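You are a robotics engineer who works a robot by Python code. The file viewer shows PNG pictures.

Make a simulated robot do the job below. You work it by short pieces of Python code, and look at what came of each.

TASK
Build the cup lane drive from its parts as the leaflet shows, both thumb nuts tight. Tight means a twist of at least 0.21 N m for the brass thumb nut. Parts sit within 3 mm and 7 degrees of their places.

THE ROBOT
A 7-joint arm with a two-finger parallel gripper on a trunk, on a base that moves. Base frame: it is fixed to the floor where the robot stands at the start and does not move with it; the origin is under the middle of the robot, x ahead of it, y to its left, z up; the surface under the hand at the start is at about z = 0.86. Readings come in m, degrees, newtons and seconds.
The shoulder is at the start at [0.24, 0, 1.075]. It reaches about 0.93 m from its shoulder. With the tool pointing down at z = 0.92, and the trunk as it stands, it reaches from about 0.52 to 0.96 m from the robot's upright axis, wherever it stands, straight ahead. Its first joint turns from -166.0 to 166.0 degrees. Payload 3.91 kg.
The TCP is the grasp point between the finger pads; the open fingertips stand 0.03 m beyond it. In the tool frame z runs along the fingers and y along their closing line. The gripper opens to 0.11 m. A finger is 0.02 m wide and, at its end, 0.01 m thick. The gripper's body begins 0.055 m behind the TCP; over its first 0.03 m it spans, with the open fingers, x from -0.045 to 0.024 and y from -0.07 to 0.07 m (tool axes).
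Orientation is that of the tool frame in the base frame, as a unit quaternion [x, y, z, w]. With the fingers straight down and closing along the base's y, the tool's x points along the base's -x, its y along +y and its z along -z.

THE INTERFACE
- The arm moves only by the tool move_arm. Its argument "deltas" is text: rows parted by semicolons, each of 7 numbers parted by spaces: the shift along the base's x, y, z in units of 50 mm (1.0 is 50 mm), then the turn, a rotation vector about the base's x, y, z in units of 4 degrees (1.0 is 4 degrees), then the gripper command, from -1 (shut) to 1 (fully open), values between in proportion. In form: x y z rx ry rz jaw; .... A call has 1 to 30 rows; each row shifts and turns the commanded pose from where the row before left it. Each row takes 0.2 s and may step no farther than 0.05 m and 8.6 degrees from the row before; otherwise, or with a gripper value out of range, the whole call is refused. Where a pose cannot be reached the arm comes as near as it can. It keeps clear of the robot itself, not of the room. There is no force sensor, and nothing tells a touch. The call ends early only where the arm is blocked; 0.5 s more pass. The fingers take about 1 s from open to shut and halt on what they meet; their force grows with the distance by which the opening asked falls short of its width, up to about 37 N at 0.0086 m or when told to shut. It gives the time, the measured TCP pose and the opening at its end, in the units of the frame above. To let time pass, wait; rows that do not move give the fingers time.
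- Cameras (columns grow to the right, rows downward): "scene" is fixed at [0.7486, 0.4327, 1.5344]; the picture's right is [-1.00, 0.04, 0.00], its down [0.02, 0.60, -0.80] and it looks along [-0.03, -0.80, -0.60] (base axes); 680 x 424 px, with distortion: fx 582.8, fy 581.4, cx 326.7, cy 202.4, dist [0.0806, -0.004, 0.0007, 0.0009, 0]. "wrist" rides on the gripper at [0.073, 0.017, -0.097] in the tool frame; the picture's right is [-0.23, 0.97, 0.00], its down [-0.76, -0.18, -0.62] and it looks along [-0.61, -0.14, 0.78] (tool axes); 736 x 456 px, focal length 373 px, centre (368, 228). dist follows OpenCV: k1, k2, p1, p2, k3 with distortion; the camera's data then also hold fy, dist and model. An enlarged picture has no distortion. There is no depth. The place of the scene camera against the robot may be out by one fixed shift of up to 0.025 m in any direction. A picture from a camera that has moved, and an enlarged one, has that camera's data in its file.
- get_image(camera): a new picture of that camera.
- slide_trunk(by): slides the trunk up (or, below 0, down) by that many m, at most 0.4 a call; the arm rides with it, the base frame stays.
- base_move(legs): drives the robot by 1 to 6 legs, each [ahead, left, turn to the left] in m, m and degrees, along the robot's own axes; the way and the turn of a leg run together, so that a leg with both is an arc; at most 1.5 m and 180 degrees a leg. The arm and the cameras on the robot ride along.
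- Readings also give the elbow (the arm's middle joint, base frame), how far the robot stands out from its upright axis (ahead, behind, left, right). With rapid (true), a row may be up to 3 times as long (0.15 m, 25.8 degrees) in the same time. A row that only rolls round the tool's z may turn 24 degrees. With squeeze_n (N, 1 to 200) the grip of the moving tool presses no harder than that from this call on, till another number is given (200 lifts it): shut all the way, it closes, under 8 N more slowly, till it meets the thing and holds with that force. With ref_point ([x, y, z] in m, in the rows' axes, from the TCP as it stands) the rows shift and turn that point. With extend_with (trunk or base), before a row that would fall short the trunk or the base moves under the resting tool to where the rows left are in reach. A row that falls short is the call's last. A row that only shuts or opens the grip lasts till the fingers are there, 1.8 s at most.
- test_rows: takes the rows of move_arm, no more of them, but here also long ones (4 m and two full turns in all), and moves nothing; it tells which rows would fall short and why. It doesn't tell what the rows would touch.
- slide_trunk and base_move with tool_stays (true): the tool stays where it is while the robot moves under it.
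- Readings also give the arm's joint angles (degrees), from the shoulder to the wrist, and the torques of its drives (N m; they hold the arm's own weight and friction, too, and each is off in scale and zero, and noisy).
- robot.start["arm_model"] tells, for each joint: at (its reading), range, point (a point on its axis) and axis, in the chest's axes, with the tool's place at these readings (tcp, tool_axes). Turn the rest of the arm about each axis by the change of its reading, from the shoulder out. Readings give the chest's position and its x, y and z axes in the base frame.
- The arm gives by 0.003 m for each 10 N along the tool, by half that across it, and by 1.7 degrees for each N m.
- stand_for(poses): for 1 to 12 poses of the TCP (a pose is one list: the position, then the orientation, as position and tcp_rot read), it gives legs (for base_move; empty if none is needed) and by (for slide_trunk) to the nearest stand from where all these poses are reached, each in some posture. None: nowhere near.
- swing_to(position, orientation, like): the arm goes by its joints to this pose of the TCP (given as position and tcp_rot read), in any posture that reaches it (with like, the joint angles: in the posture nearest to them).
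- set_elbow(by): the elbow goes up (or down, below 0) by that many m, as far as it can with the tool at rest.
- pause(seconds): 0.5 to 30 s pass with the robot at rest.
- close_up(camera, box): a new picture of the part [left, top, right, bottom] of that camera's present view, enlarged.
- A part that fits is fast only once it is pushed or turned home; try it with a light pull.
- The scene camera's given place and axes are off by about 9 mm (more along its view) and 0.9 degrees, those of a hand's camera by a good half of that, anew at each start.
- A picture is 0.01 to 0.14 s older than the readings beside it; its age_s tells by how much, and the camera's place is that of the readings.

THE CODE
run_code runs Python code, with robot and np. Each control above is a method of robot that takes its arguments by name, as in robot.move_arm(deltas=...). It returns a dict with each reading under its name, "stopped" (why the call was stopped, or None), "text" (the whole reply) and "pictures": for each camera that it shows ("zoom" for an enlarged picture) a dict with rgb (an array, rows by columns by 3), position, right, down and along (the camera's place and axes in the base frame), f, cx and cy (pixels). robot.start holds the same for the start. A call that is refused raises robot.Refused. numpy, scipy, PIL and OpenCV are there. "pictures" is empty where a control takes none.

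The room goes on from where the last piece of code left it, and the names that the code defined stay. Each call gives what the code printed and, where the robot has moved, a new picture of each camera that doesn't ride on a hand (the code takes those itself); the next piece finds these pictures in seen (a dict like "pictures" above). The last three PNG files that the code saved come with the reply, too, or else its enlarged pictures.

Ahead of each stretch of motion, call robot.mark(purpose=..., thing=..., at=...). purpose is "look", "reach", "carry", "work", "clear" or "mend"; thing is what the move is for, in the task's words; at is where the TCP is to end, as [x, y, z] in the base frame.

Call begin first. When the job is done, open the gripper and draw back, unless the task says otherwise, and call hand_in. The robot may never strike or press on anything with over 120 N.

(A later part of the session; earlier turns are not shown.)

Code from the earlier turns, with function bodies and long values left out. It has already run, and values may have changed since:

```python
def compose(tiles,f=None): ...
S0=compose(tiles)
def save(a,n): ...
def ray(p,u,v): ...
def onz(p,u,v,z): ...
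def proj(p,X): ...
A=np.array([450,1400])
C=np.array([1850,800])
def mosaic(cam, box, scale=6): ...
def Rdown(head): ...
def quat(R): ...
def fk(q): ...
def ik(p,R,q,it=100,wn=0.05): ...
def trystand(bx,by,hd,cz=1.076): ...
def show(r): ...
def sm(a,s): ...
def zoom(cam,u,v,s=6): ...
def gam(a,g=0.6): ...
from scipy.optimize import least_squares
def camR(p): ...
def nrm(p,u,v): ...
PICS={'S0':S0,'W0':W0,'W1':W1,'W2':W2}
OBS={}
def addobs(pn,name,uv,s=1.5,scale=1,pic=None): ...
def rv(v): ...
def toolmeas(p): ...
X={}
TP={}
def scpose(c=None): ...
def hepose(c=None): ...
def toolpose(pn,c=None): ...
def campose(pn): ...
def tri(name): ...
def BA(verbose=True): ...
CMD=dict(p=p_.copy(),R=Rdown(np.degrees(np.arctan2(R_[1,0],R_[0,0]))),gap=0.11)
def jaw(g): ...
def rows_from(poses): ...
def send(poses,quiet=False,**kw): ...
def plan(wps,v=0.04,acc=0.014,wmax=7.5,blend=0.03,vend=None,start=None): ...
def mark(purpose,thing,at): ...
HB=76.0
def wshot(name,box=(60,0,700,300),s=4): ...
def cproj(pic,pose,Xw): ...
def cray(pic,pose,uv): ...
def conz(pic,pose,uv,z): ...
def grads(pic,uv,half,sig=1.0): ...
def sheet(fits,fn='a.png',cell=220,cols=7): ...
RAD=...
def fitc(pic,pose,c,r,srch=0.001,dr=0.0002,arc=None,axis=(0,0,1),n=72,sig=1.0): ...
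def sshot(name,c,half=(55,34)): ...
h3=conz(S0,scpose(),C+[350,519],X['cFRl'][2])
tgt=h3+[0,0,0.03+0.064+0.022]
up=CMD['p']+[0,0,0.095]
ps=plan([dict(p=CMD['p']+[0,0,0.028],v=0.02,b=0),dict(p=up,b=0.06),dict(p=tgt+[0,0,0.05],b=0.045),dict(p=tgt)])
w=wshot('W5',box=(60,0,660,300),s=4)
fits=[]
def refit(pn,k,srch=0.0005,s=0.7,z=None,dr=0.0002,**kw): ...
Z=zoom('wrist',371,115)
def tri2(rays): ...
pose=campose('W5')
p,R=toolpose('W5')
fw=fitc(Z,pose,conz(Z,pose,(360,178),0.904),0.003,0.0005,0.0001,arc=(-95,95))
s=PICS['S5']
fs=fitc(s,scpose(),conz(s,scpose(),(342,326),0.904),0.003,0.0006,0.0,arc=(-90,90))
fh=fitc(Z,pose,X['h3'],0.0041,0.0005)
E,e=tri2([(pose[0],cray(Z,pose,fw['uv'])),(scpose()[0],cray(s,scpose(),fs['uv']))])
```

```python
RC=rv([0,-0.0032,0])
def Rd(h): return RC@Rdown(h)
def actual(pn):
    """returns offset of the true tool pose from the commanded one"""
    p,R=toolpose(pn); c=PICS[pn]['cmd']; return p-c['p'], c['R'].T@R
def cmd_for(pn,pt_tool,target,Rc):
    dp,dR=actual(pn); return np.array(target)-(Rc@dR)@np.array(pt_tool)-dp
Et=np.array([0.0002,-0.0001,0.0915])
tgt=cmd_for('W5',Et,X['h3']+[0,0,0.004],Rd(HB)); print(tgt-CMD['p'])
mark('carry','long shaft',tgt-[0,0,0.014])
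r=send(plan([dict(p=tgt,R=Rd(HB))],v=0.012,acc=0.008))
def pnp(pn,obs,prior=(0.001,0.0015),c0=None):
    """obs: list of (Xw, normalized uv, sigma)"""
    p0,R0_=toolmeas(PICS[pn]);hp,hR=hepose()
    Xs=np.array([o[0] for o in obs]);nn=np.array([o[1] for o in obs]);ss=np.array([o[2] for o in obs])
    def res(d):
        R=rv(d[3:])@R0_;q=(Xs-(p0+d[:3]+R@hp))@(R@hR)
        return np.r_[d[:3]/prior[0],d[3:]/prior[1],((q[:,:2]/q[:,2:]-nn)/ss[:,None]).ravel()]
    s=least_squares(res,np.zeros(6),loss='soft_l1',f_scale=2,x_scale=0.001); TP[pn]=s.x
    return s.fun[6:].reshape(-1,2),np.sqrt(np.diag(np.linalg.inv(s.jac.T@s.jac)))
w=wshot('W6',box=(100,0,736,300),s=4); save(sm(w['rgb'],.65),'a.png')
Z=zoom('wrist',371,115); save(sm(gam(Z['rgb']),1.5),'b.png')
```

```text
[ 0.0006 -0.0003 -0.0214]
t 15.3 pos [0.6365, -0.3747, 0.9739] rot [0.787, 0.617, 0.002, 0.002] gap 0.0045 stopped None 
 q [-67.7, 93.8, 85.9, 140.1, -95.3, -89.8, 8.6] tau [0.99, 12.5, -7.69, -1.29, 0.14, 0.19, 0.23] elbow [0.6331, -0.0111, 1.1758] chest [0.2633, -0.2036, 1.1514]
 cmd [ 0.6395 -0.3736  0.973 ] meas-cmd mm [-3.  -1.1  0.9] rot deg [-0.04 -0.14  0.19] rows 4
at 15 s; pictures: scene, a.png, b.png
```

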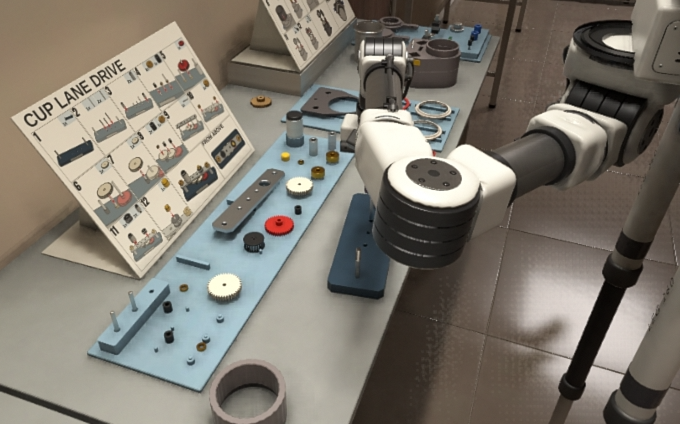

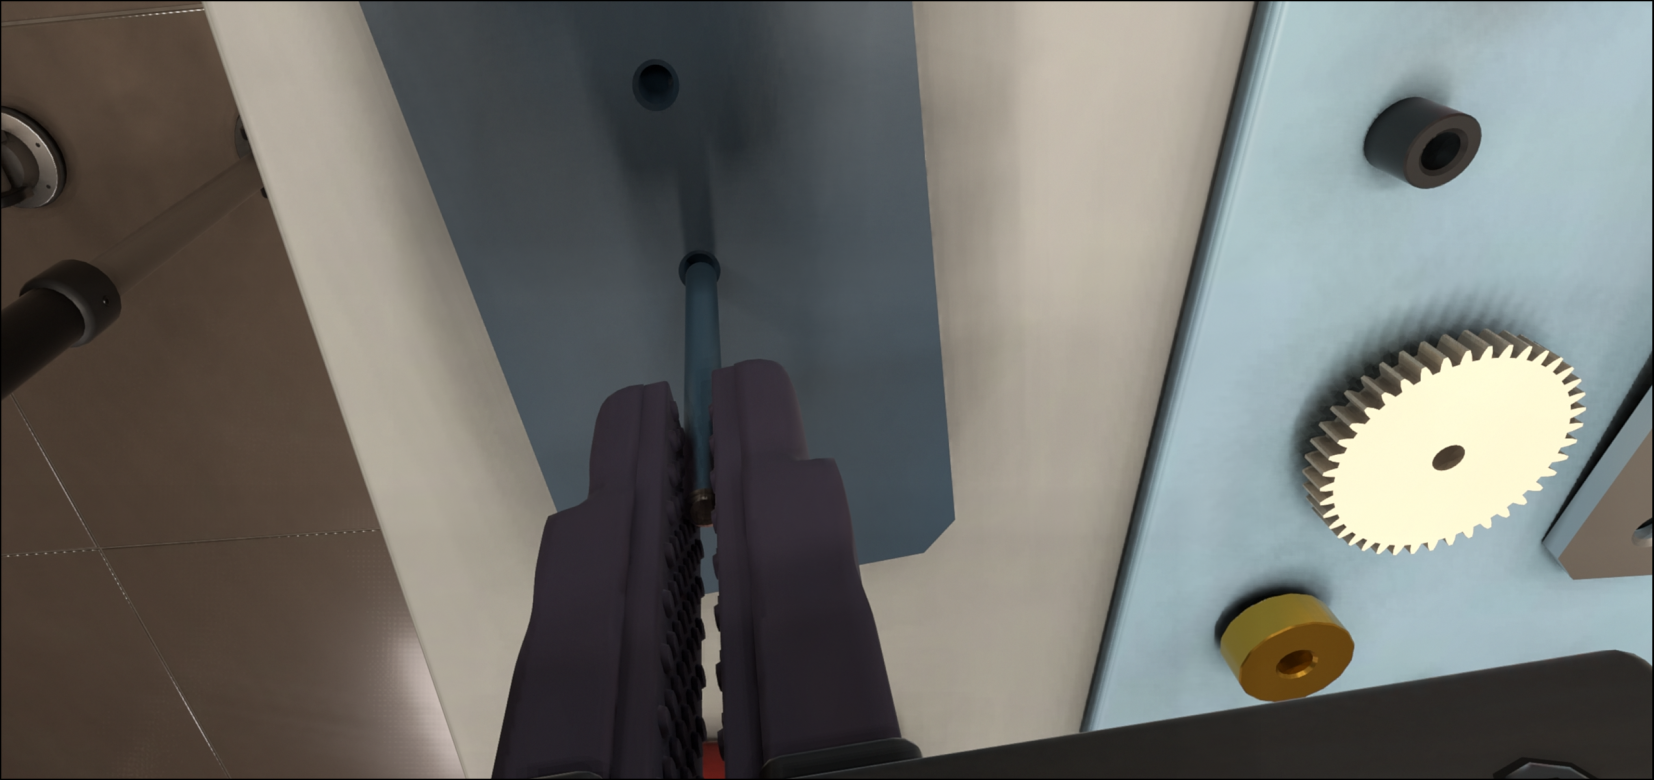

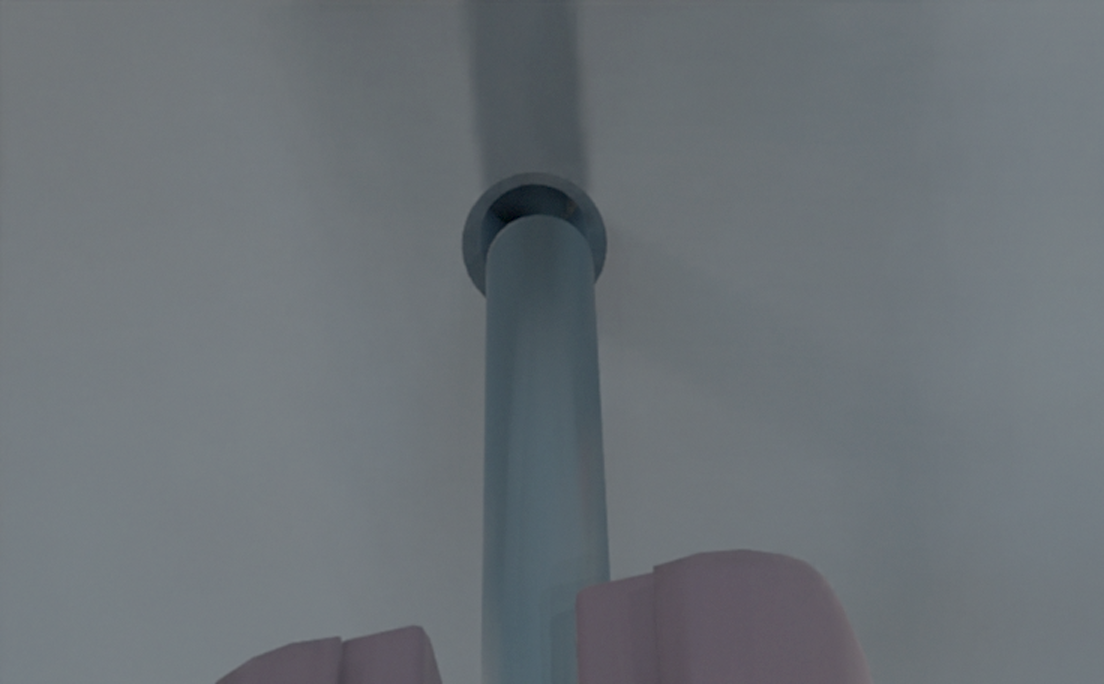

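```python
def edgepts(pic,pose,a,b,srch=0.0008,n=20,sig=1.0,minG=1.2):
    """edge points (pixels) near the 3D segment a-b"""
    a=np.array(a);b=np.array(b);H,W=pic['rgb'].shape[:2];out=[]
    for t in np.linspace(0,1,n):
        P=a+t*(b-a); zz=(P-pose[0])@pose[1][:,2]
        if zz<0.03: continue
        uv=cproj(pic,pose,P); w=srch*pic['f']/zz+1
        if not(w+8<uv[0]<W-w-8 and w+8<uv[1]<H-w-8): continue
        d=cproj(pic,pose,P+(b-a)*1e-3)-uv;d/=np.linalg.norm(d);N=np.array([d[1],-d[0]])
        g=grads(pic,uv,w+14,sig); o=np.arange(-w,w,0.25); al=np.arange(-4,5,2.)
        G=g(uv+o[:,None,None]*N+al[None,:,None]*d,N).mean(-1); m=np.sqrt((G**2).sum(0)); i=np.argmax(m)
        if 0<i<len(o)-1 and m[i]>minG:
            k=m>0.7*m[i]; lo=i;hi=i
            while lo>0 and k[lo-1]: lo-=1
            while hi<len(o)-1 and k[hi+1]: hi+=1
            ww=m[lo:hi+1]-0.7*m[i]; out.append(uv+N*(o[lo:hi+1]@ww/ww.sum()))
    return np.array(out).reshape(-1,2)
for k,uv in dict(h3=(699,270),h2=(655,84),cFRl=(955,519),cFRe=(923,552),bk3=(1442,150),w2=(1448,457),n1=(1295,662)).items(): addobs('W6',k,uv,2,.65)
fits=[];BA(False)
for k in ['h2','bk3','w2','n1']: refit('W6',k,s=1)
refit('W6','h3',arc=(-120,120),s=1)
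BA()
zb=0.8785
cs=dict(cFRe=(271,353),cFRl=(241,365),cFLl=(88,877),cFLe=(111,902),cNLe=(395,943),cNLl=(429,926),cNRl=(528,402),cNRe=(506,382))
uB=X['h3']-conz(S0,scpose(),C+[314,664],zb); uB[2]=0; uB/=np.linalg.norm(uB); nB=np.array([-uB[1],uB[0],0]); print(uB,nB,np.degrees(np.arctan2(uB[1],uB[0])))
for k,uv in cs.items():
    q=conz(S0,scpose(),C+uv,zb)-X['h2']; print(k,(np.array([q@uB,q@nB])*1e3).round(1))
for k in ['h3','stR','cFRl','cFRe']: q=X[k]-X['h2']; print(k,(np.array([q@uB,q@nB,q[2]])*1e3).round(2))
q=conz(S0,scpose(),C+[274,688],X['stR'][2])-X['h2'];print('stL',q@uB,q@nB)
p,R=toolpose('W6'); print('hole-end',(X['h3']-(p+R@Et))*1e3,R[:,2],'act-cmd',(p-CMD['p'])*1e3)
```

```text
cost 29.620279670869785 n 410
scene mm [ -1.8256   4.3936 -10.9436] deg [-0.2525  0.2596  0.3031]
HE mm [-6.1742 -3.0599  4.6501] deg [-0.3269  0.1448  0.2434] sd [0.2819 0.2417 0.5546] [0.0722 0.1125 0.0774] [0.0096 0.0299]
W0 [-0.32 -0.37  0.  ] [ 0.01  0.   -0.06]
W1 [-0.65  0.26  0.25] [ 0.01  0.01 -0.06]
W2 [-0.54  0.16  1.07] [-0.01  0.02 -0.01]
W3 [ 0.37 -0.39 -0.31] [-0.02 -0.01  0.03]
W4 [-0.02 -0.4  -0.19] [0.   0.02 0.04]
W5 [ 1.92  0.79 -0.82] [ 0.02 -0.02  0.05]
W6 [-0.13 -0.02  0.12] [-0.02  0.01 -0.01]
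outliers []
[-0.2425 -0.9701  0.    ] [ 0.9701 -0.2425  0.    ] -104.03579172260574
cFRe [112.5  37. ]
cFRl [104.1  45.1]
cFLl [-129.7   44.4]
cFLe [-137.5   36.7]
cNLe [-136.4  -37.5]
cNLl [-128.5  -45.2]
cNRl [104.  -45.2]
cNRe [113.  -37.3]
h3 [33.66  0.07  0.06]
stR [88.05  0.2  58.47]
cFRl [104.9   45.03  -0.45]
cFRe [113.29  37.21  -1.01]
stL -0.11204114496838477 0.0002761800047913989
hole-end [-0.3614 -0.0811 -4.1617] [ 0.0051  0.0002 -1.    ] act-cmd [-1.9193  0.5198  1.3982]
at 15 s; pictures: none, as the robot has not moved
```

```python
t0=CMD['p']+[-0.0003,-0.0001,-0.002]; tgt=t0-[0,0,0.0135]
r=send(plan([dict(p=t0,b=0.001),dict(p=tgt)],v=0.004,acc=0.003))
w=wshot('W7',box=(100,0,736,300),s=4)
BM=dict(o=np.r_[X['h2'][:2],0.8785],u=uB.copy(),n=nB.copy())
def BP(a,b=0,z=0): return BM['o']+BM['u']*a/1e3+BM['n']*b/1e3+np.array([0,0,z/1e3])
def locate(pn,names,edges=(),arcs={},s1=0.002,vis=True,guess=None):
    pic=PICS[pn]
    if guess is not None:  # start from commanded pose + known offset
        p0,R0_=toolmeas(pic); TP[pn]=np.r_[0.5*(pic['cmd']['p']+guess-p0),0,0,0]
    for it,sr in enumerate([s1,0.0005]):
        pose=campose(pn);obs=[];fs=[]
        for k in names:
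            uv=cproj(pic,pose,X[k]);H,W=pic['rgb'].shape[:2]
            if not(0<uv[0]<W and 0<uv[1]<H): continue
            f=fitc(pic,pose,X[k],RAD[k]/1e3,sr,0.0001,arc=arcs.get(k)); fs.append((k,f)); obs.append((X[k],nrm(pic,*f['uv']),1.0/pic['f']))
        ln=[]
        for a,b in edges:
            e=edgepts(pic,pose,a,b,sr)
            if len(e): ln.append((np.array(a),np.array(b),np.array([np.r_[nrm(pic,*q),1] for q in e])))
        p0,R0_=toolmeas(pic);hp,hR=hepose()
        def res(d):
            R=rv(d[3:])@R0_;c=p0+d[:3]+R@hp;Rc=R@hR; out=[d[:3]/0.001,d[3:]/0.0015]
            for Xw,nn,s in obs: q=(Xw-c)@Rc; out.append((q[:2]/q[2]-nn)/s)
            for a,b,e in ln:
                l=np.cross((a-c)@Rc,(b-c)@Rc);l/=np.linalg.norm(l[:2]); out.append(e@l*pic['f']/2.5)
            return np.concatenate(out)
        s=least_squares(res,TP.get(pn,np.zeros(6)),loss='cauchy',f_scale=3 if it==0 else 1.5,x_scale=0.001); TP[pn]=s.x
    sg=np.sqrt(np.diag(np.linalg.inv(s.jac.T@s.jac)))
    rr=s.fun[6:6+2*len(obs)].reshape(-1,2); le=s.fun[6+2*len(obs):]*2.5
    p,R=toolpose(pn)
    print(pn,'res px',{k:tuple(float(a) for a in e.round(1)) for (k,_),e in zip(fs,rr)},'edges n=%d med %.1f'%(len(le),np.median(abs(le)) if len(le) else 0))
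    print(' tool',p,'sd mm',(sg[:3]*1e3).round(2),'act-cmd',((p-pic['cmd']['p'])*1e3).round(2),'z-axis mrad',(R[:2,2]*1e3).round(1),'vs reading',(s.x[:3]*1e3).round(1),np.degrees(s.x[3:]).round(2))
    return fs
EF=(BP(-120,45),BP(100,45));EN=(BP(-120,-45),BP(60,-45));ER=(BP(113,20),BP(113,35));EC=(BP(106,44),BP(112,38))
locate('W7',['h2','bk3','w2','n1'],[EF,EN])
Z=zoom('wrist',371,140,4); save(sm(gam(Z['rgb']),1.5),'b.png')
```

```text
t 16.8 pos [0.6366, -0.3741, 0.9584] rot [0.787, 0.617, 0.001, 0.002] gap 0.0046 stopped None 
 q [-67.6, 92.6, 88.4, 140.3, -92.6, -89.0, 8.4] tau [1.2, 12.35, -6.63, -0.96, 0.26, 0.29, 0.1] elbow [0.6335, -0.012, 1.17] chest [0.2632, -0.2035, 1.1514]
 cmd [ 0.6392 -0.3737  0.9575] meas-cmd mm [-2.6 -0.4  0.9] rot deg [-0.11 -0.05  0.19] rows 6
W7 res px {'h2': (0.2, -0.1), 'bk3': (-0.2, 0.1), 'w2': (0.0, 0.0), 'n1': (0.3, -0.2)} edges n=18 med 0.2
 tool [ 0.6377 -0.3732  0.9594] sd mm [0.14 0.12 0.17] act-cmd [-1.54  0.54  1.88] z-axis mrad [4.3 0.5] vs reading [ 0.8 -0.  -0. ] [-0.01  0.01  0.  ]
at 17 s; pictures: scene, b.png
```

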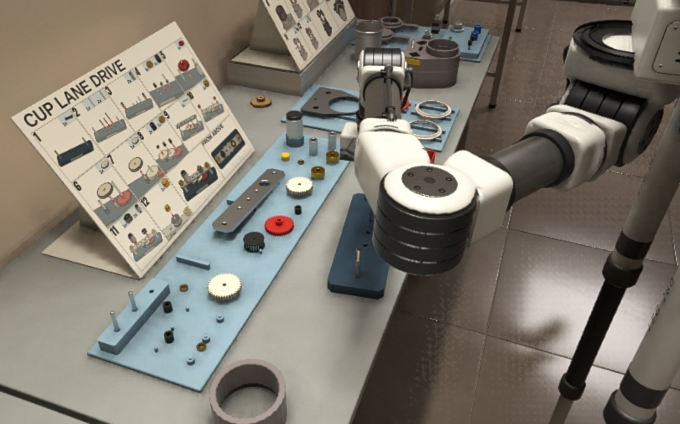

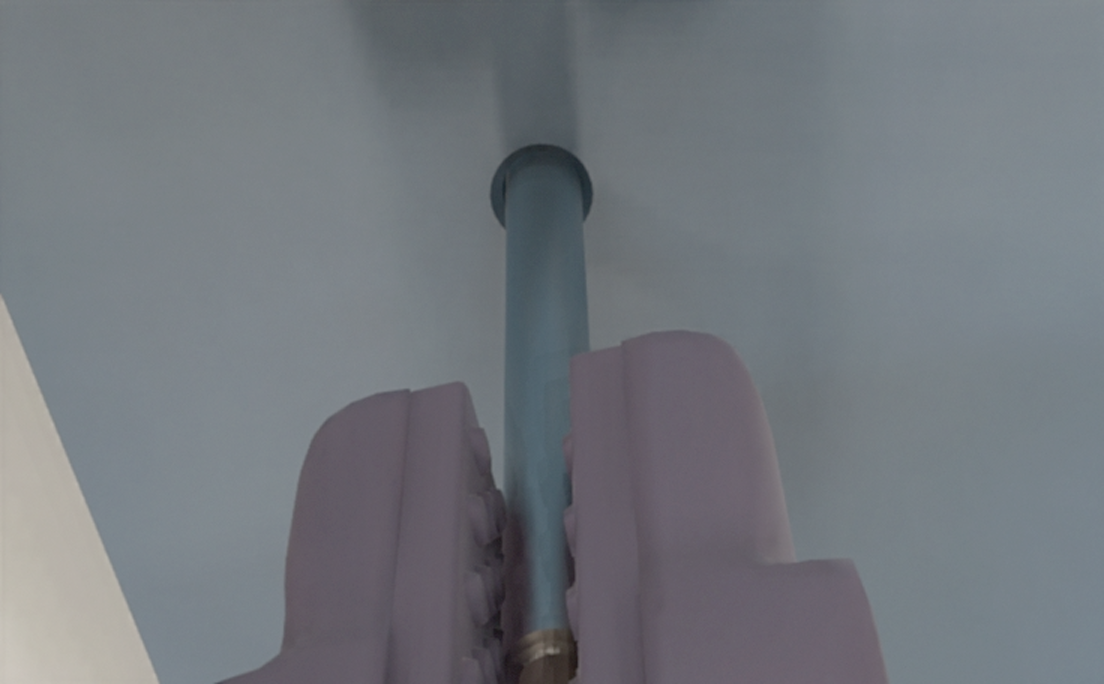

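```python
mark('clear','long shaft',CMD['p']+[0,0,0.04])
r=send([(CMD['p'],CMD['R'],0.022)],quiet=True)
w=wshot('W8',box=(100,0,736,300),s=4); locate('W8',['h2','bk3','w2','n1'],[EF,EN])
Z8=zoom('wrist',371,165,6); save(sm(gam(Z8['rgb']),1.5),'b.png')
RC=rv([0,-0.0015,0])
OFFM=np.array([-0.7,0.7,1.3])/1e3
tgt=X['shB']+[0,0,0.03+0.012]-OFFM
z=1.0
ps=plan([dict(p=np.r_[CMD['p'][:2],0.985],b=0),dict(p=np.r_[CMD['p'][:2],z+.01],b=0.025),dict(p=np.r_[tgt[:2],z],R=Rd(HB),b=0.03),dict(p=tgt)])
mark('reach','short shaft',tgt)
r=send(ps)
w=wshot('W9',box=(100,0,620,260),s=4); save(sm(w['rgb'],.8),'a.png')
```

```text
W8 res px {'h2': (0.3, 0.0), 'bk3': (-0.2, -0.2), 'w2': (0.1, -0.2), 'n1': (-0.1, 0.5)} edges n=18 med 0.1
 tool [ 0.6377 -0.3731  0.9593] sd mm [0.14 0.13 0.17] act-cmd [-1.56  0.6   1.81] z-axis mrad [4.6 0.3] vs reading [ 0.8  0.  -0.1] [-0.02  0.01 -0.01]
t 21.1 pos [1.0004, -0.1662, 0.9635] rot [0.787, 0.617, 0.001, 0.002] gap 0.0218 stopped None 
 q [-61.1, 89.7, 87.0, 63.6, -88.3, -92.3, 78.7] tau [0.33, 23.01, -8.15, -0.25, 0.21, 0.31, 0.09] elbow [0.6602, -0.048, 1.1533] chest [0.2634, -0.2027, 1.1548]
 cmd [ 1.0027 -0.1662  0.963 ] meas-cmd mm [-2.3 -0.   0.5] rot deg [-0.11 -0.15  0.19] rows 16
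at 21 s; pictures: scene, b.png, a.png
```

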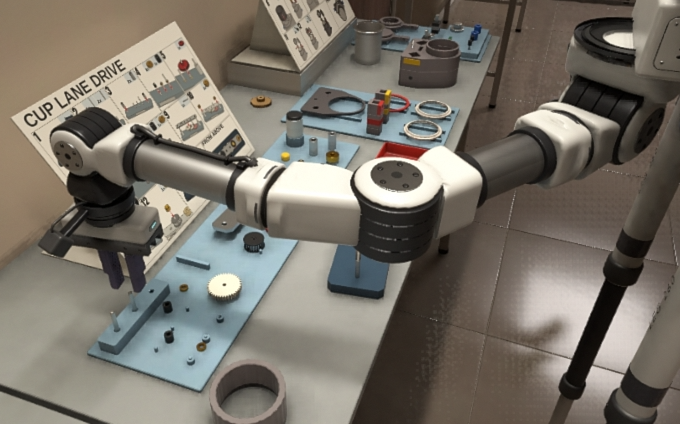

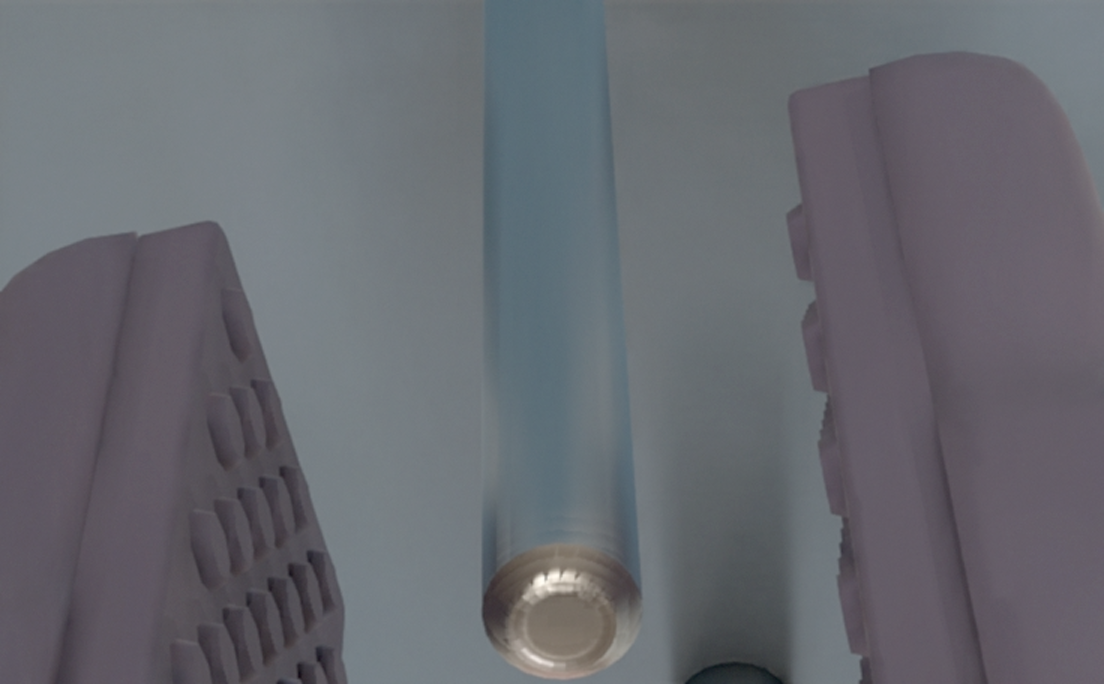

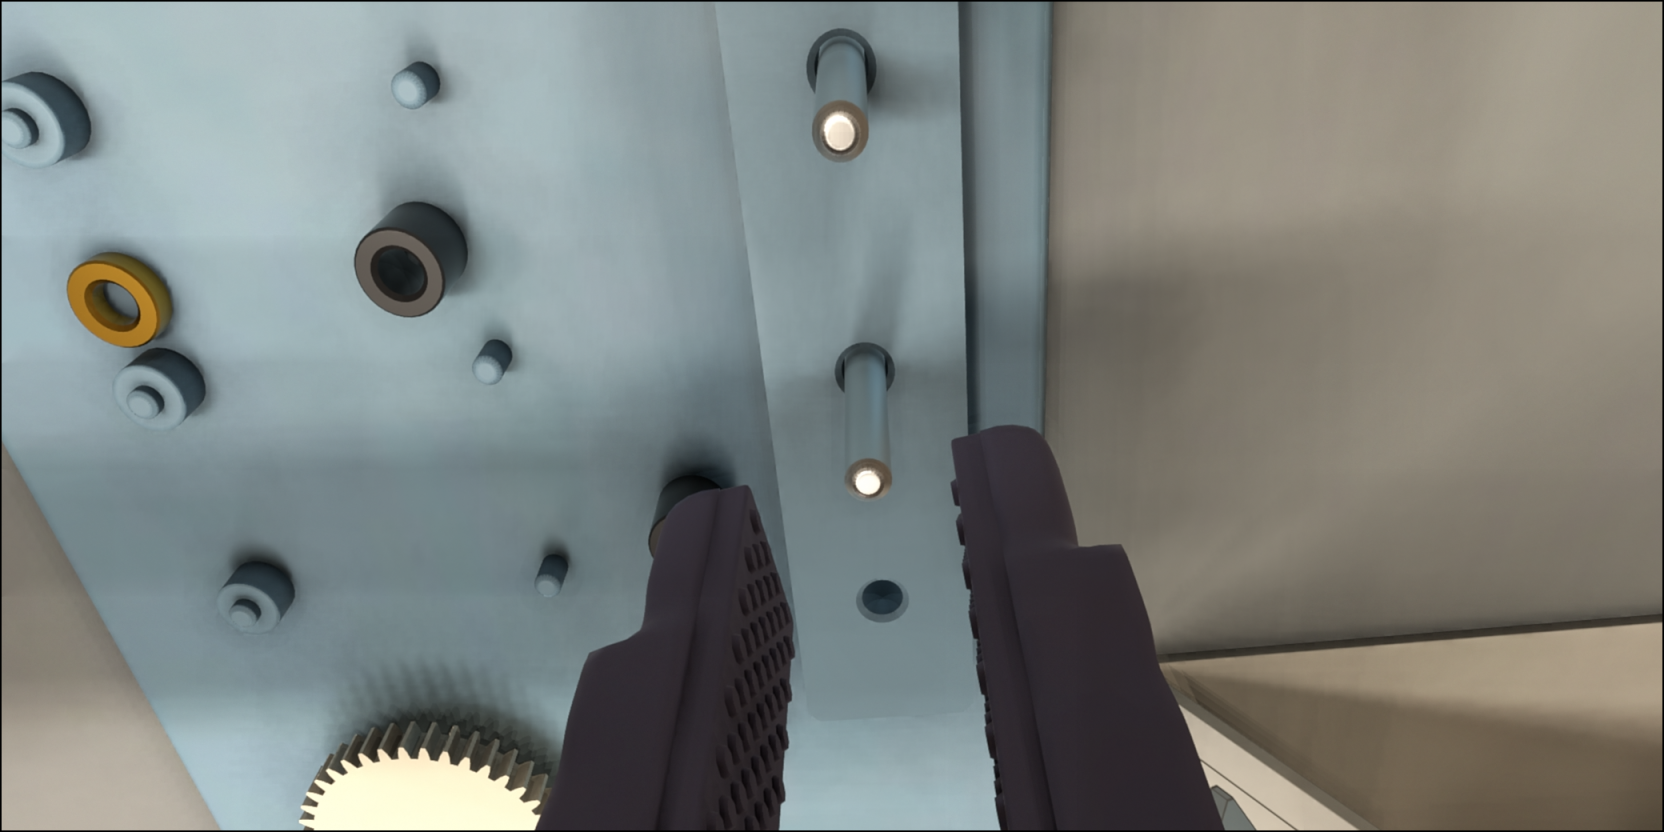

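```python
for k,uv in dict(peg1=(242,614),peg2=(142,403),peg3=(14,129),br2=(112,305),bk2=(399,272),sp1=(547,585),sp2=(487,370),rkL=(882,600),rkB=(865,371),rkA=(841,67),shB=(868,482),shA=(839,131)).items(): addobs('W9',k,uv,2,.8)
BA(False); fits=[]
RAD.update(rkL=4.6,rkB=4.6,rkA=4.6,peg1=2.2,peg2=2.2,peg3=2.2)
for k in ['br2','bk2']: refit('W9',k,s=1)
refit('S0','bk2');
for pn,k in [('W9','rkL'),('W9','rkB'),('W9','rkA'),('W4','rkL'),('W4','rkB'),('W3','rkL'),('S0','rkL'),('S0','rkB'),('S0','rkA')]: refit(pn,k,s=1,dr=0.0004)
sheet(fits,cols=6)
BA()
pose=campose('W8'); print('long top', conz(Z8,pose,(563/1.5,622/1.5),0.9485)-X['h3'])
p,R=toolpose('W9'); print('act-cmd',(p-CMD['p'])*1e3,R[:,2]); 
for k in ['shB','rkB','shA','rkA','bk2','br2','bk1','br1','peg2','sp2']: print(k,X[k],R.T@(X[k]-p))
tgt=cmd_for('W9',[0,0,0.03-0.017],X['shB'],Rd(HB)); print(tgt-CMD['p'])
mark('reach','short shaft',tgt)
send(plan([dict(p=tgt)],v=0.02,acc=0.01),quiet=True)
r=send([(CMD['p'],CMD['R'],0.0)],squeeze_n=20)
w=wshot('W10',box=(100,0,620,260),s=4); save(sm(w['rgb'],.7),'b.png')
```

```text
cost 33.45275662785078 n 455
scene mm [ -1.5766   4.0261 -11.1195] deg [-0.2429  0.3135  0.318 ]
HE mm [-6.2371 -3.0321  4.6181] deg [-0.3123  0.175   0.2373] sd [0.2673 0.2302 0.5527] [0.0689 0.1049 0.0735] [0.0096 0.0299]
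W0 [-0.36 -0.38 -0.06] [ 0.02  0.01 -0.07]
W1 [-0.69  0.27  0.07] [ 0.02  0.01 -0.05]
W2 [-0.54  0.18  0.85] [-0.    0.03 -0.  ]
W3 [ 0.19 -0.31 -0.31] [-0.03 -0.01  0.03]
W4 [-0.14 -0.27 -0.13] [0.02 0.02 0.05]
W5 [ 1.81  0.82 -0.86] [ 0.01 -0.02  0.05]
W6 [-0.23  0.    0.09] [-0.02  0.02 -0.  ]
W9 [ 0.53 -0.26  0.42] [-0.01  0.   -0.01]
outliers []
long top [ 0.0002 -0.0003  0.0697]
act-cmd [-1.141   0.6296  2.7755] [ 0.0042  0.0003 -1.    ]
shB [ 1.0019 -0.1654  0.9222] [0.0002 0.0001 0.0436]
rkB [ 1.002  -0.1654  0.8866] [0.0001 0.     0.0792]
shA [ 1.0173 -0.1285  0.922 ] [0.0397 0.0062 0.0438]
rkA [ 1.0174 -0.1284  0.8868] [0.0397 0.0062 0.079 ]
bk2 [ 0.9474 -0.1233  0.8805] [ 0.0279 -0.0631  0.085 ]
br2 [ 0.9007 -0.1077  0.8716] [ 0.0319 -0.1121  0.0938]
bk1 [ 0.9602 -0.1808  0.8803] [-0.0248 -0.0369  0.0853]
br1 [ 0.9443 -0.2248  0.8712] [-0.0713 -0.0418  0.0943]
peg2 [ 0.8957 -0.1209  0.8761] [ 0.0179 -0.1138  0.0892]
sp2 [ 0.9467 -0.1423  0.8733] [ 0.0093 -0.0592  0.0922]
[ 0.0002  0.0001 -0.0306]
t 23.7 pos [1.0012, -0.1669, 0.9339] rot [0.787, 0.617, 0.001, 0.002] gap 0.0049 stopped None 
 q [-61.0, 87.0, 87.8, 63.4, -86.2, -90.4, 78.8] tau [1.01, 22.87, -8.29, 0.13, 0.09, 0.23, 0.13] elbow [0.6601, -0.0441, 1.1358] chest [0.2633, -0.2027, 1.1548]
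 cmd [ 1.0029 -0.166   0.9324] meas-cmd mm [-1.7 -0.9  1.5] rot deg [-0.11 -0.15  0.19] rows 1
at 24 s; pictures: scene, a.png, b.png
```

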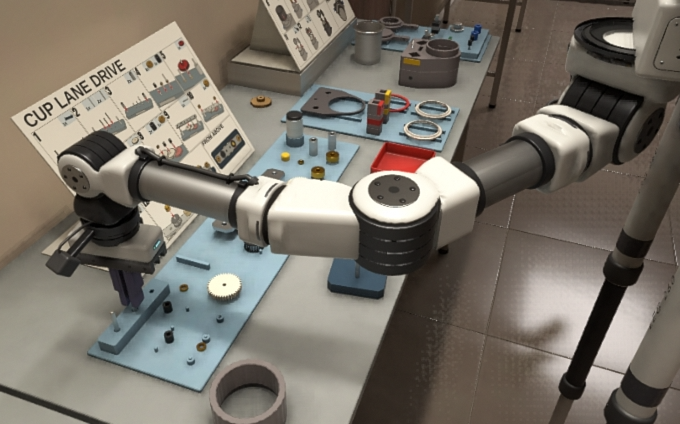

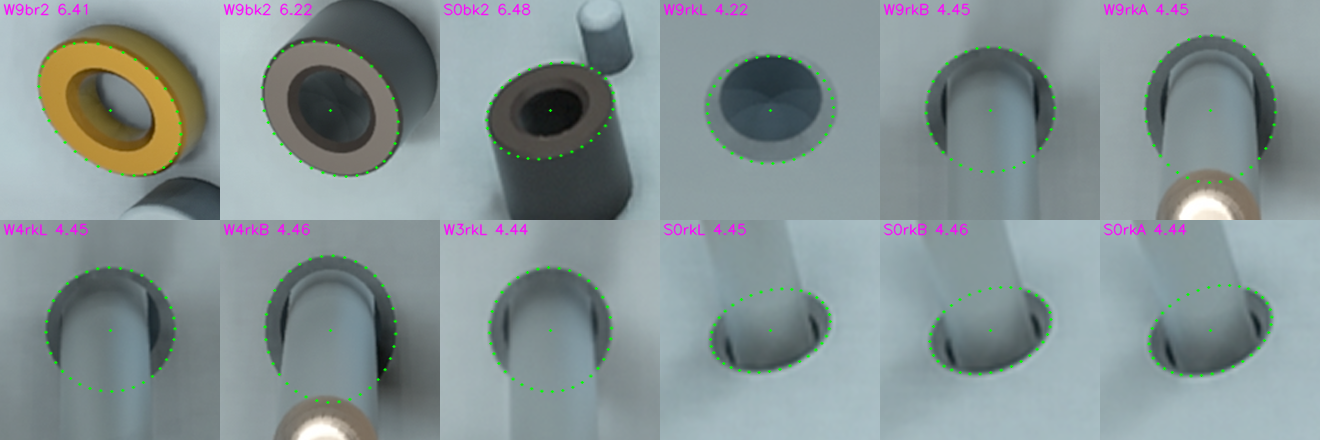

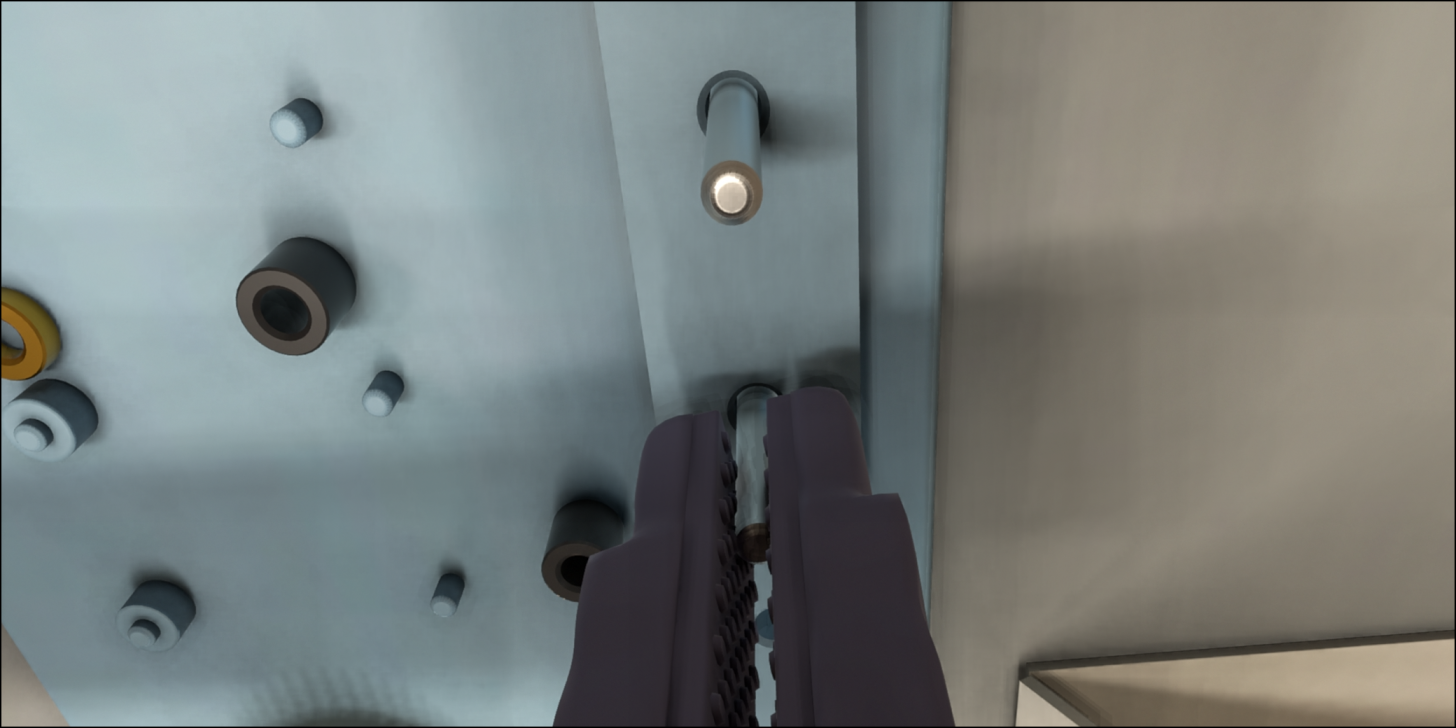

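```python
RAD.update(rkL=4.45,rkB=4.45,rkA=4.45)
for k,uv in dict(peg1=(142,634),peg2=(30,436),bk2=(282,313),sp1=(443,606),sp2=(378,401),rkA=(733,111),shA=(730,195)).items(): addobs('W10',k,uv,2,.7)
BA(False);fits=[];refit('W10','bk2',s=1);refit('W10','rkA',s=1);BA(False)
p,R=toolpose('W10'); print('act-cmd',(p-CMD['p'])*1e3,R[:,2],R.T@(X['shB']-p),R.T@(X['rkB']-p))
BM['o']=np.r_[X['h2'][:2],X['h2'][2]]; print(BM['o'],X['h3'],BP(33.6))
Et=R.T@(np.r_[X['rkB'][:2],0.8677]-p); print(Et)
RC=np.eye(3); OFFB=np.array([-1.7,0.55,1.4])/1e3
def travel(tgt,zc,R=None,gap=None,lift=None,vin=0.02,b=0.03,gap0=None,vup=0.02):
    p0=CMD['p'];wp=[]
    if lift: 
        wp.append(dict(p=p0+[0,0,lift],b=0,v=vup))
    b0=min(b,max(zc-p0[2]-(lift or 0),0.001))
    d=dict(p=np.r_[p0[:2],zc],b=b0)
    if gap0 is not None: d['gap']=gap0
    wp.append(d)
    d=dict(p=np.r_[tgt[:2],zc],b=min(b,max(zc-tgt[2]-0.006,0.001)))
    if R is not None: d['R']=R
    if gap is not None: d['gap']=gap
    wp+=[d,dict(p=tgt,v=vin)]
    return plan(wp)
tgt=X['h2']+[0,0,0.005]-Rd(HB)@Et-OFFB
ps=travel(tgt,0.995,R=Rd(HB),lift=0.026); print(np.array([a[0] for a in ps]))
mark('carry','short shaft',tgt-[0,0,0.016])
send(ps)
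w=wshot('W11',box=(100,0,736,300),s=4)
X['h1']=BP(-33.6)
EF=(BP(-120,45),BP(100,45));EN=(BP(-120,-45),BP(60,-45))
fs=locate('W11',['h1','h2','bk3','w2','red'],[EF,EN],arcs={'h2':(-110,110)})
save(sm(w['rgb'],.65),'a.png');Z=zoom('wrist',371,135); save(sm(gam(Z['rgb']),1.5),'b.png')
```

```text
act-cmd [-1.2499  0.4715  2.119 ] [ 0.0061 -0.0007 -1.    ] [-0.0001 -0.0001  0.0121] [-0.0001 -0.0002  0.0476]
[ 0.6457 -0.3402  0.8789] [ 0.6376 -0.3728  0.879 ] [ 0.6376 -0.3728  0.8789]
[-0.0001 -0.0004  0.0668]
[[ 1.0029 -0.166   0.9391]
 [ 1.0029 -0.166   0.9571]
 [ 1.0026 -0.1662  0.9819]
 [ 0.9811 -0.1768  0.995 ]
 [ 0.9462 -0.1939  0.995 ]
 [ 0.9114 -0.2111  0.995 ]
 [ 0.8765 -0.2282  0.995 ]
 [ 0.8417 -0.2454  0.995 ]
 [ 0.8068 -0.2625  0.995 ]
 [ 0.7719 -0.2797  0.995 ]
 [ 0.7371 -0.2968  0.995 ]
 [ 0.7022 -0.314   0.995 ]
 [ 0.6693 -0.3301  0.9947]
 [ 0.6538 -0.3377  0.9867]
 [ 0.6484 -0.3404  0.9734]
 [ 0.6478 -0.3407  0.9561]
 [ 0.6478 -0.3407  0.9494]]
t 27.5 pos [0.6439, -0.3422, 0.9509] rot [0.787, 0.617, 0.001, 0.0] gap 0.0049 stopped None 
 q [-74.1, 85.9, 91.5, 141.0, -86.3, -92.4, 14.3] tau [0.45, 13.08, -7.58, -0.11, 0.2, 0.27, 0.17] elbow [0.6048, 0.0191, 1.1436] chest [0.263, -0.2019, 1.1701]
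 cmd [ 0.6478 -0.3407  0.9494] meas-cmd mm [-3.9 -1.5  1.5] rot deg [ 0.07 -0.09  0.19] rows 17
W11 res px {'h1': (0.5, 0.3), 'h2': (-0.2, -0.3), 'bk3': (-0.5, -0.4), 'w2': (-0.0, 0.2)} edges n=23 med 0.4
 tool [ 0.6451 -0.3406  0.9511] sd mm [0.14 0.11 0.18] act-cmd [-2.67  0.11  1.71] z-axis mrad [-1.4  4.1] vs reading [ 0.1 -0.3 -0.3] [ 0.01  0.06 -0.03]
at 28 s; pictures: scene, a.png, b.png
```

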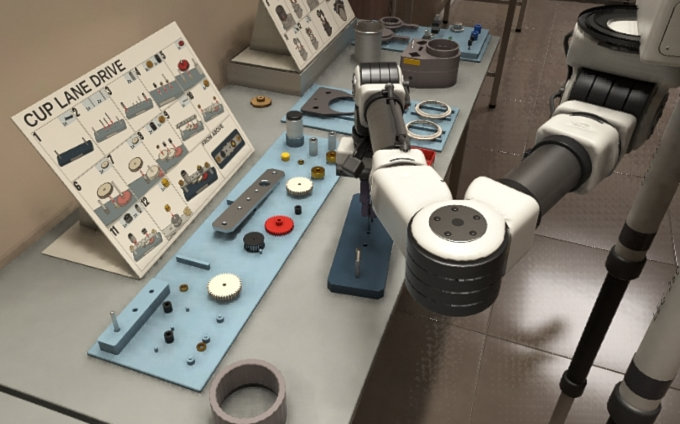

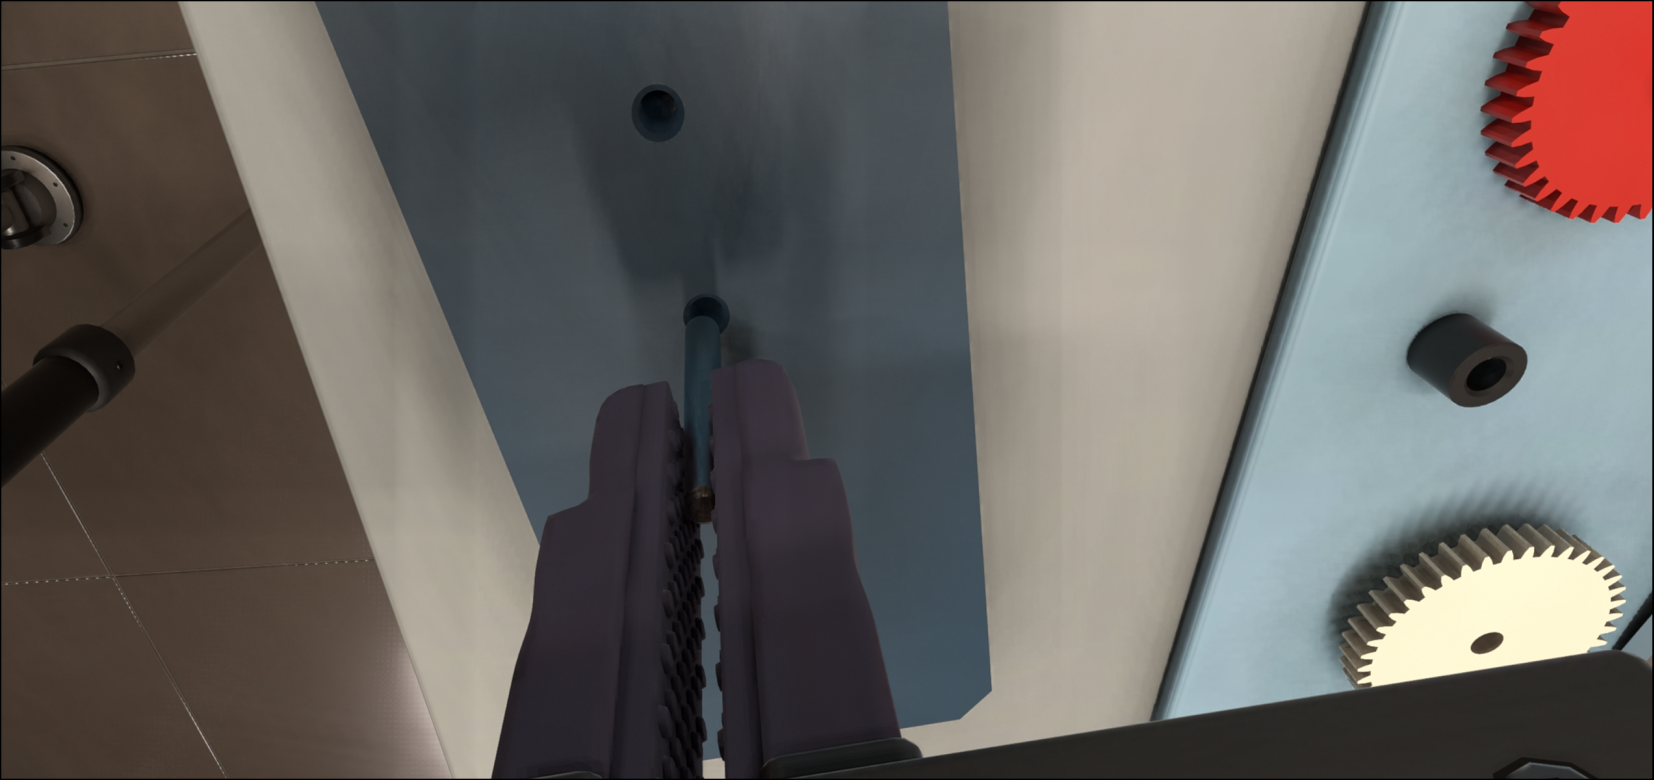

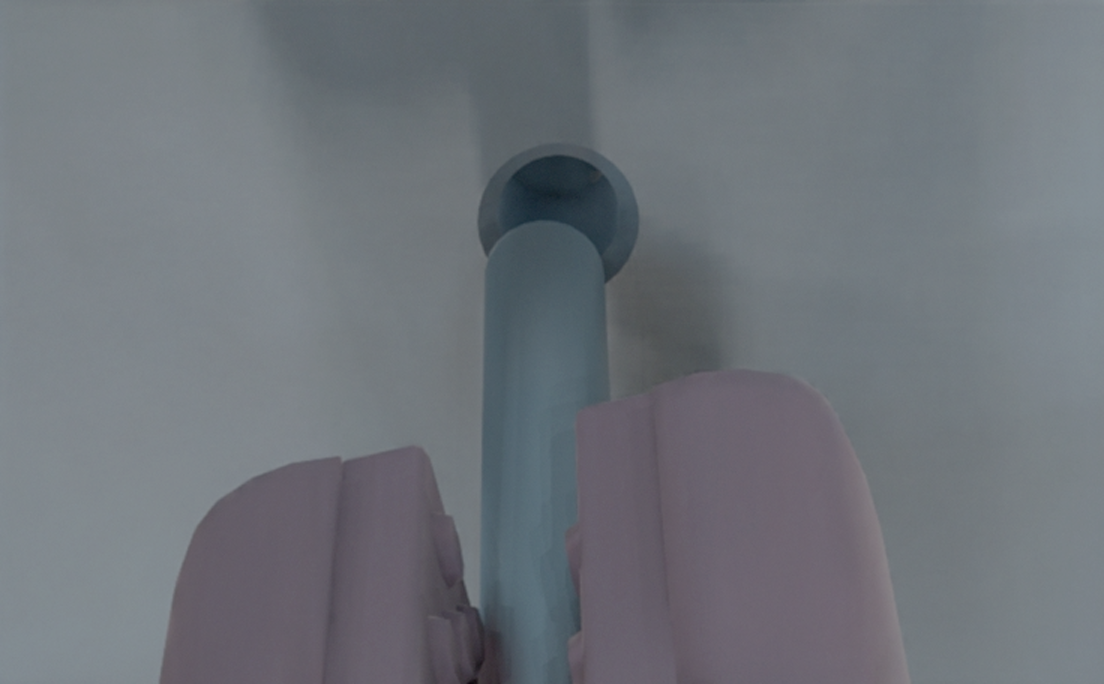

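```python
def heldc(pic,pn,pt_tool,r,srch=0.001,dr=0.0001,arc=None,**kw):
    """fit a circle that rides in the hand, at known tool z; returns its centre in the tool frame"""
    p,R=toolpose(pn); f=fitc(pic,campose(pn),p+R@np.array(pt_tool),r,srch,dr,arc=arc,axis=-R[:,2],**kw); return R.T@(f['c']-p),f
Et2,f=heldc(Z,'W11',Et,0.003,arc=(-95,95)); print(Et2)
p,R=toolpose('W11'); d=X['h2']-(p+R@Et2); print('hole-end',d*1e3)
assert np.abs(d[:2]).max()<0.0015
t0=CMD['p']+np.r_[d[:2],-0.0025]; tgt=np.r_[t0[:2],CMD['p'][2]+d[2]-0.011-0.0007]
send(plan([dict(p=t0,b=0.001),dict(p=tgt)],v=0.004,acc=0.003))
w=wshot('W12',box=(160,0,736,300),s=3); fs=locate('W12',['h1','bk3'],[EF,EN])
p,R=toolpose('W12'); print('end',(p+R@Et2-X['h2'])*1e3)
Z=zoom('wrist',371,155); save(sm(gam(Z['rgb']),1.5),'b.png')
```

```text
[-0.0003 -0.0002  0.0668]
hole-end [ 0.9926  0.3537 -5.3083]
t 29.6 pos [0.6449, -0.3399, 0.9333] rot [0.787, 0.617, 0.001, 0.0] gap 0.005 stopped None 
 q [-74.4, 84.7, 94.3, 140.7, -83.3, -91.5, 14.7] tau [0.62, 12.59, -7.54, 0.15, 0.23, 0.25, 0.13] elbow [0.6038, 0.0148, 1.1356] chest [0.263, -0.2019, 1.1701]
 cmd [ 0.6488 -0.3404  0.9323] meas-cmd mm [-3.9  0.5  1. ] rot deg [ 0.07 -0.09  0.19] rows 6
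W12 res px {'h1': (0.2, 0.1), 'bk3': (-0.5, -0.4)} edges n=24 med 0.4
 tool [ 0.6463 -0.34    0.9346] sd mm [0.13 0.14 0.19] act-cmd [-2.45  0.35  2.29] z-axis mrad [-2.6  1.6] vs reading [ 0.7  0.2 -0.7] [ 0.03  0.06 -0.01]
end [  0.1379   0.0737 -11.1162]
at 30 s; pictures: scene, b.png
```

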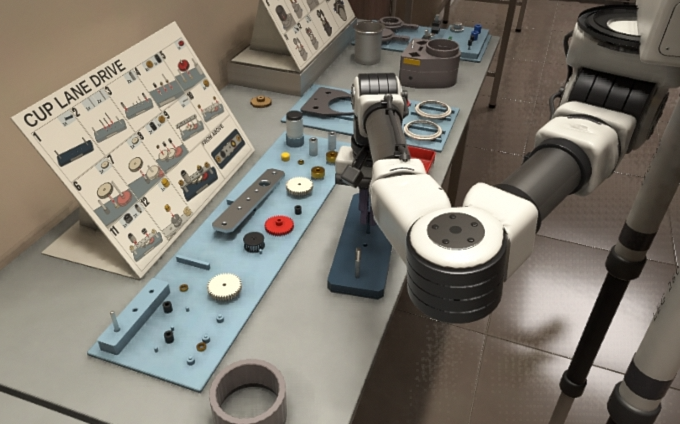

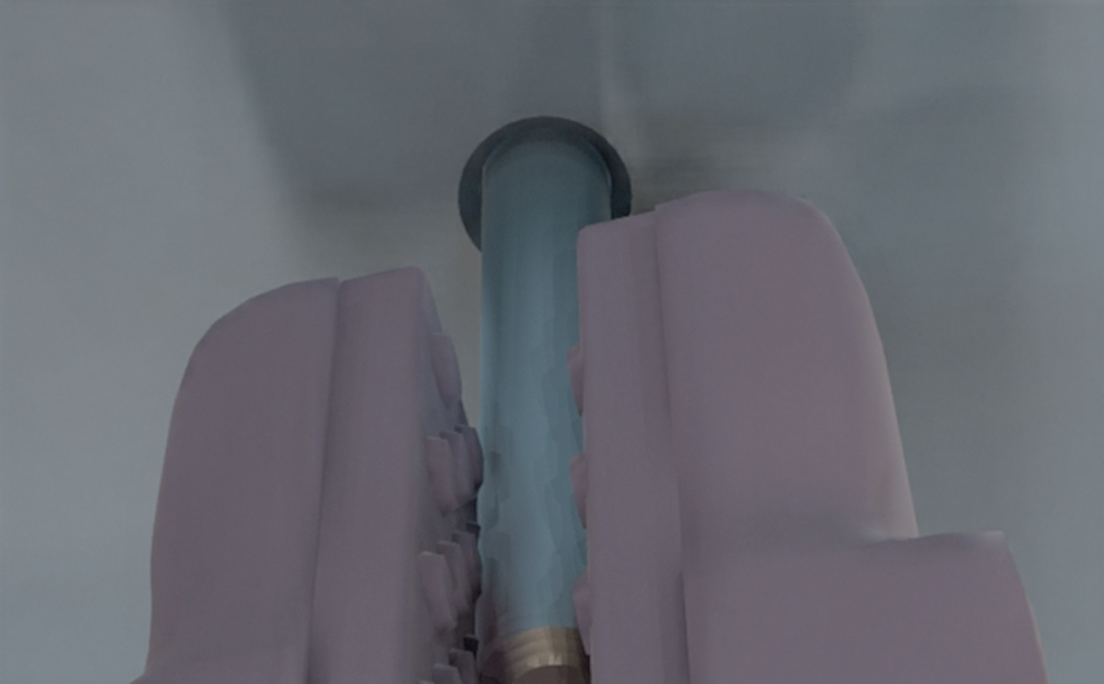

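```python
mark('clear','short shaft',CMD['p']+[0,0,0.03])
r=send([(CMD['p'],CMD['R'],0.022)],quiet=True)
w=wshot('W13',box=(160,0,736,300),s=3); fs=locate('W13',['h1','bk3'],[EF,EN]); Z13=zoom('wrist',371,165,6)
OFFM=np.array([-1.3,0.5,2.1])/1e3
tgt=X['shA']+[0,0,0.03-0.017]-OFFM
mark('reach','short shaft',tgt)
send(travel(tgt,0.99,R=Rd(HB),lift=0.022))
w=wshot('W14',box=(100,0,620,260),s=4); save(sm(w['rgb'],.7),'a.png')
fs=locate('W14',['bk2','br2','rkB'])
p,R=toolpose('W14'); print(R.T@(X['shA']-p))
print('mid top', conz(Z13,campose('W13'),fitc(Z13,campose('W13'),BP(0,0,42.5),0.003,0.001)['uv'],BP(0,0,42.5)[2])-BP(0,0,42.5)); save(Z13['rgb'],'b.png')
```

```text
W13 res px {'h1': (0.2, 0.2), 'bk3': (-0.4, -0.6)} edges n=21 med 0.6
 tool [ 0.6462 -0.3401  0.9333] sd mm [0.19 0.15 0.24] act-cmd [-2.56  0.3   0.96] z-axis mrad [-1.1  2.4] vs reading [-0.1  1.4  0.8] [0.05 0.11 0.04]
t 35.0 pos [1.0151, -0.1286, 0.9328] rot [0.787, 0.617, 0.001, 0.0] gap 0.0218 stopped None 
 q [-59.9, 85.2, 85.9, 55.4, -83.6, -90.7, 85.9] tau [0.49, 24.09, -7.88, 0.48, 0.05, 0.15, 0.15] elbow [0.662, -0.0537, 1.1382] chest [0.2627, -0.2022, 1.166]
 cmd [ 1.0183 -0.1293  0.9332] meas-cmd mm [-3.2  0.7 -0.4] rot deg [ 0.07 -0.09  0.19] rows 18
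W14 res px {'bk2': (-0.2, 0.6), 'br2': (-0.0, 0.3), 'rkB': (0.2, -1.2)} edges n=0 med 0.0
 tool [ 1.0162 -0.1287  0.9351] sd mm [0.18 0.25 0.32] act-cmd [-2.13  0.61  1.85] z-axis mrad [0.8 3.9] vs reading [-0.6 -0.4  1.2] [0.02 0.06 0.09]
[0.     0.0008 0.0127]
mid top [-0.0001 -0.0002  0.    ]
at 35 s; pictures: scene, a.png, b.png
```

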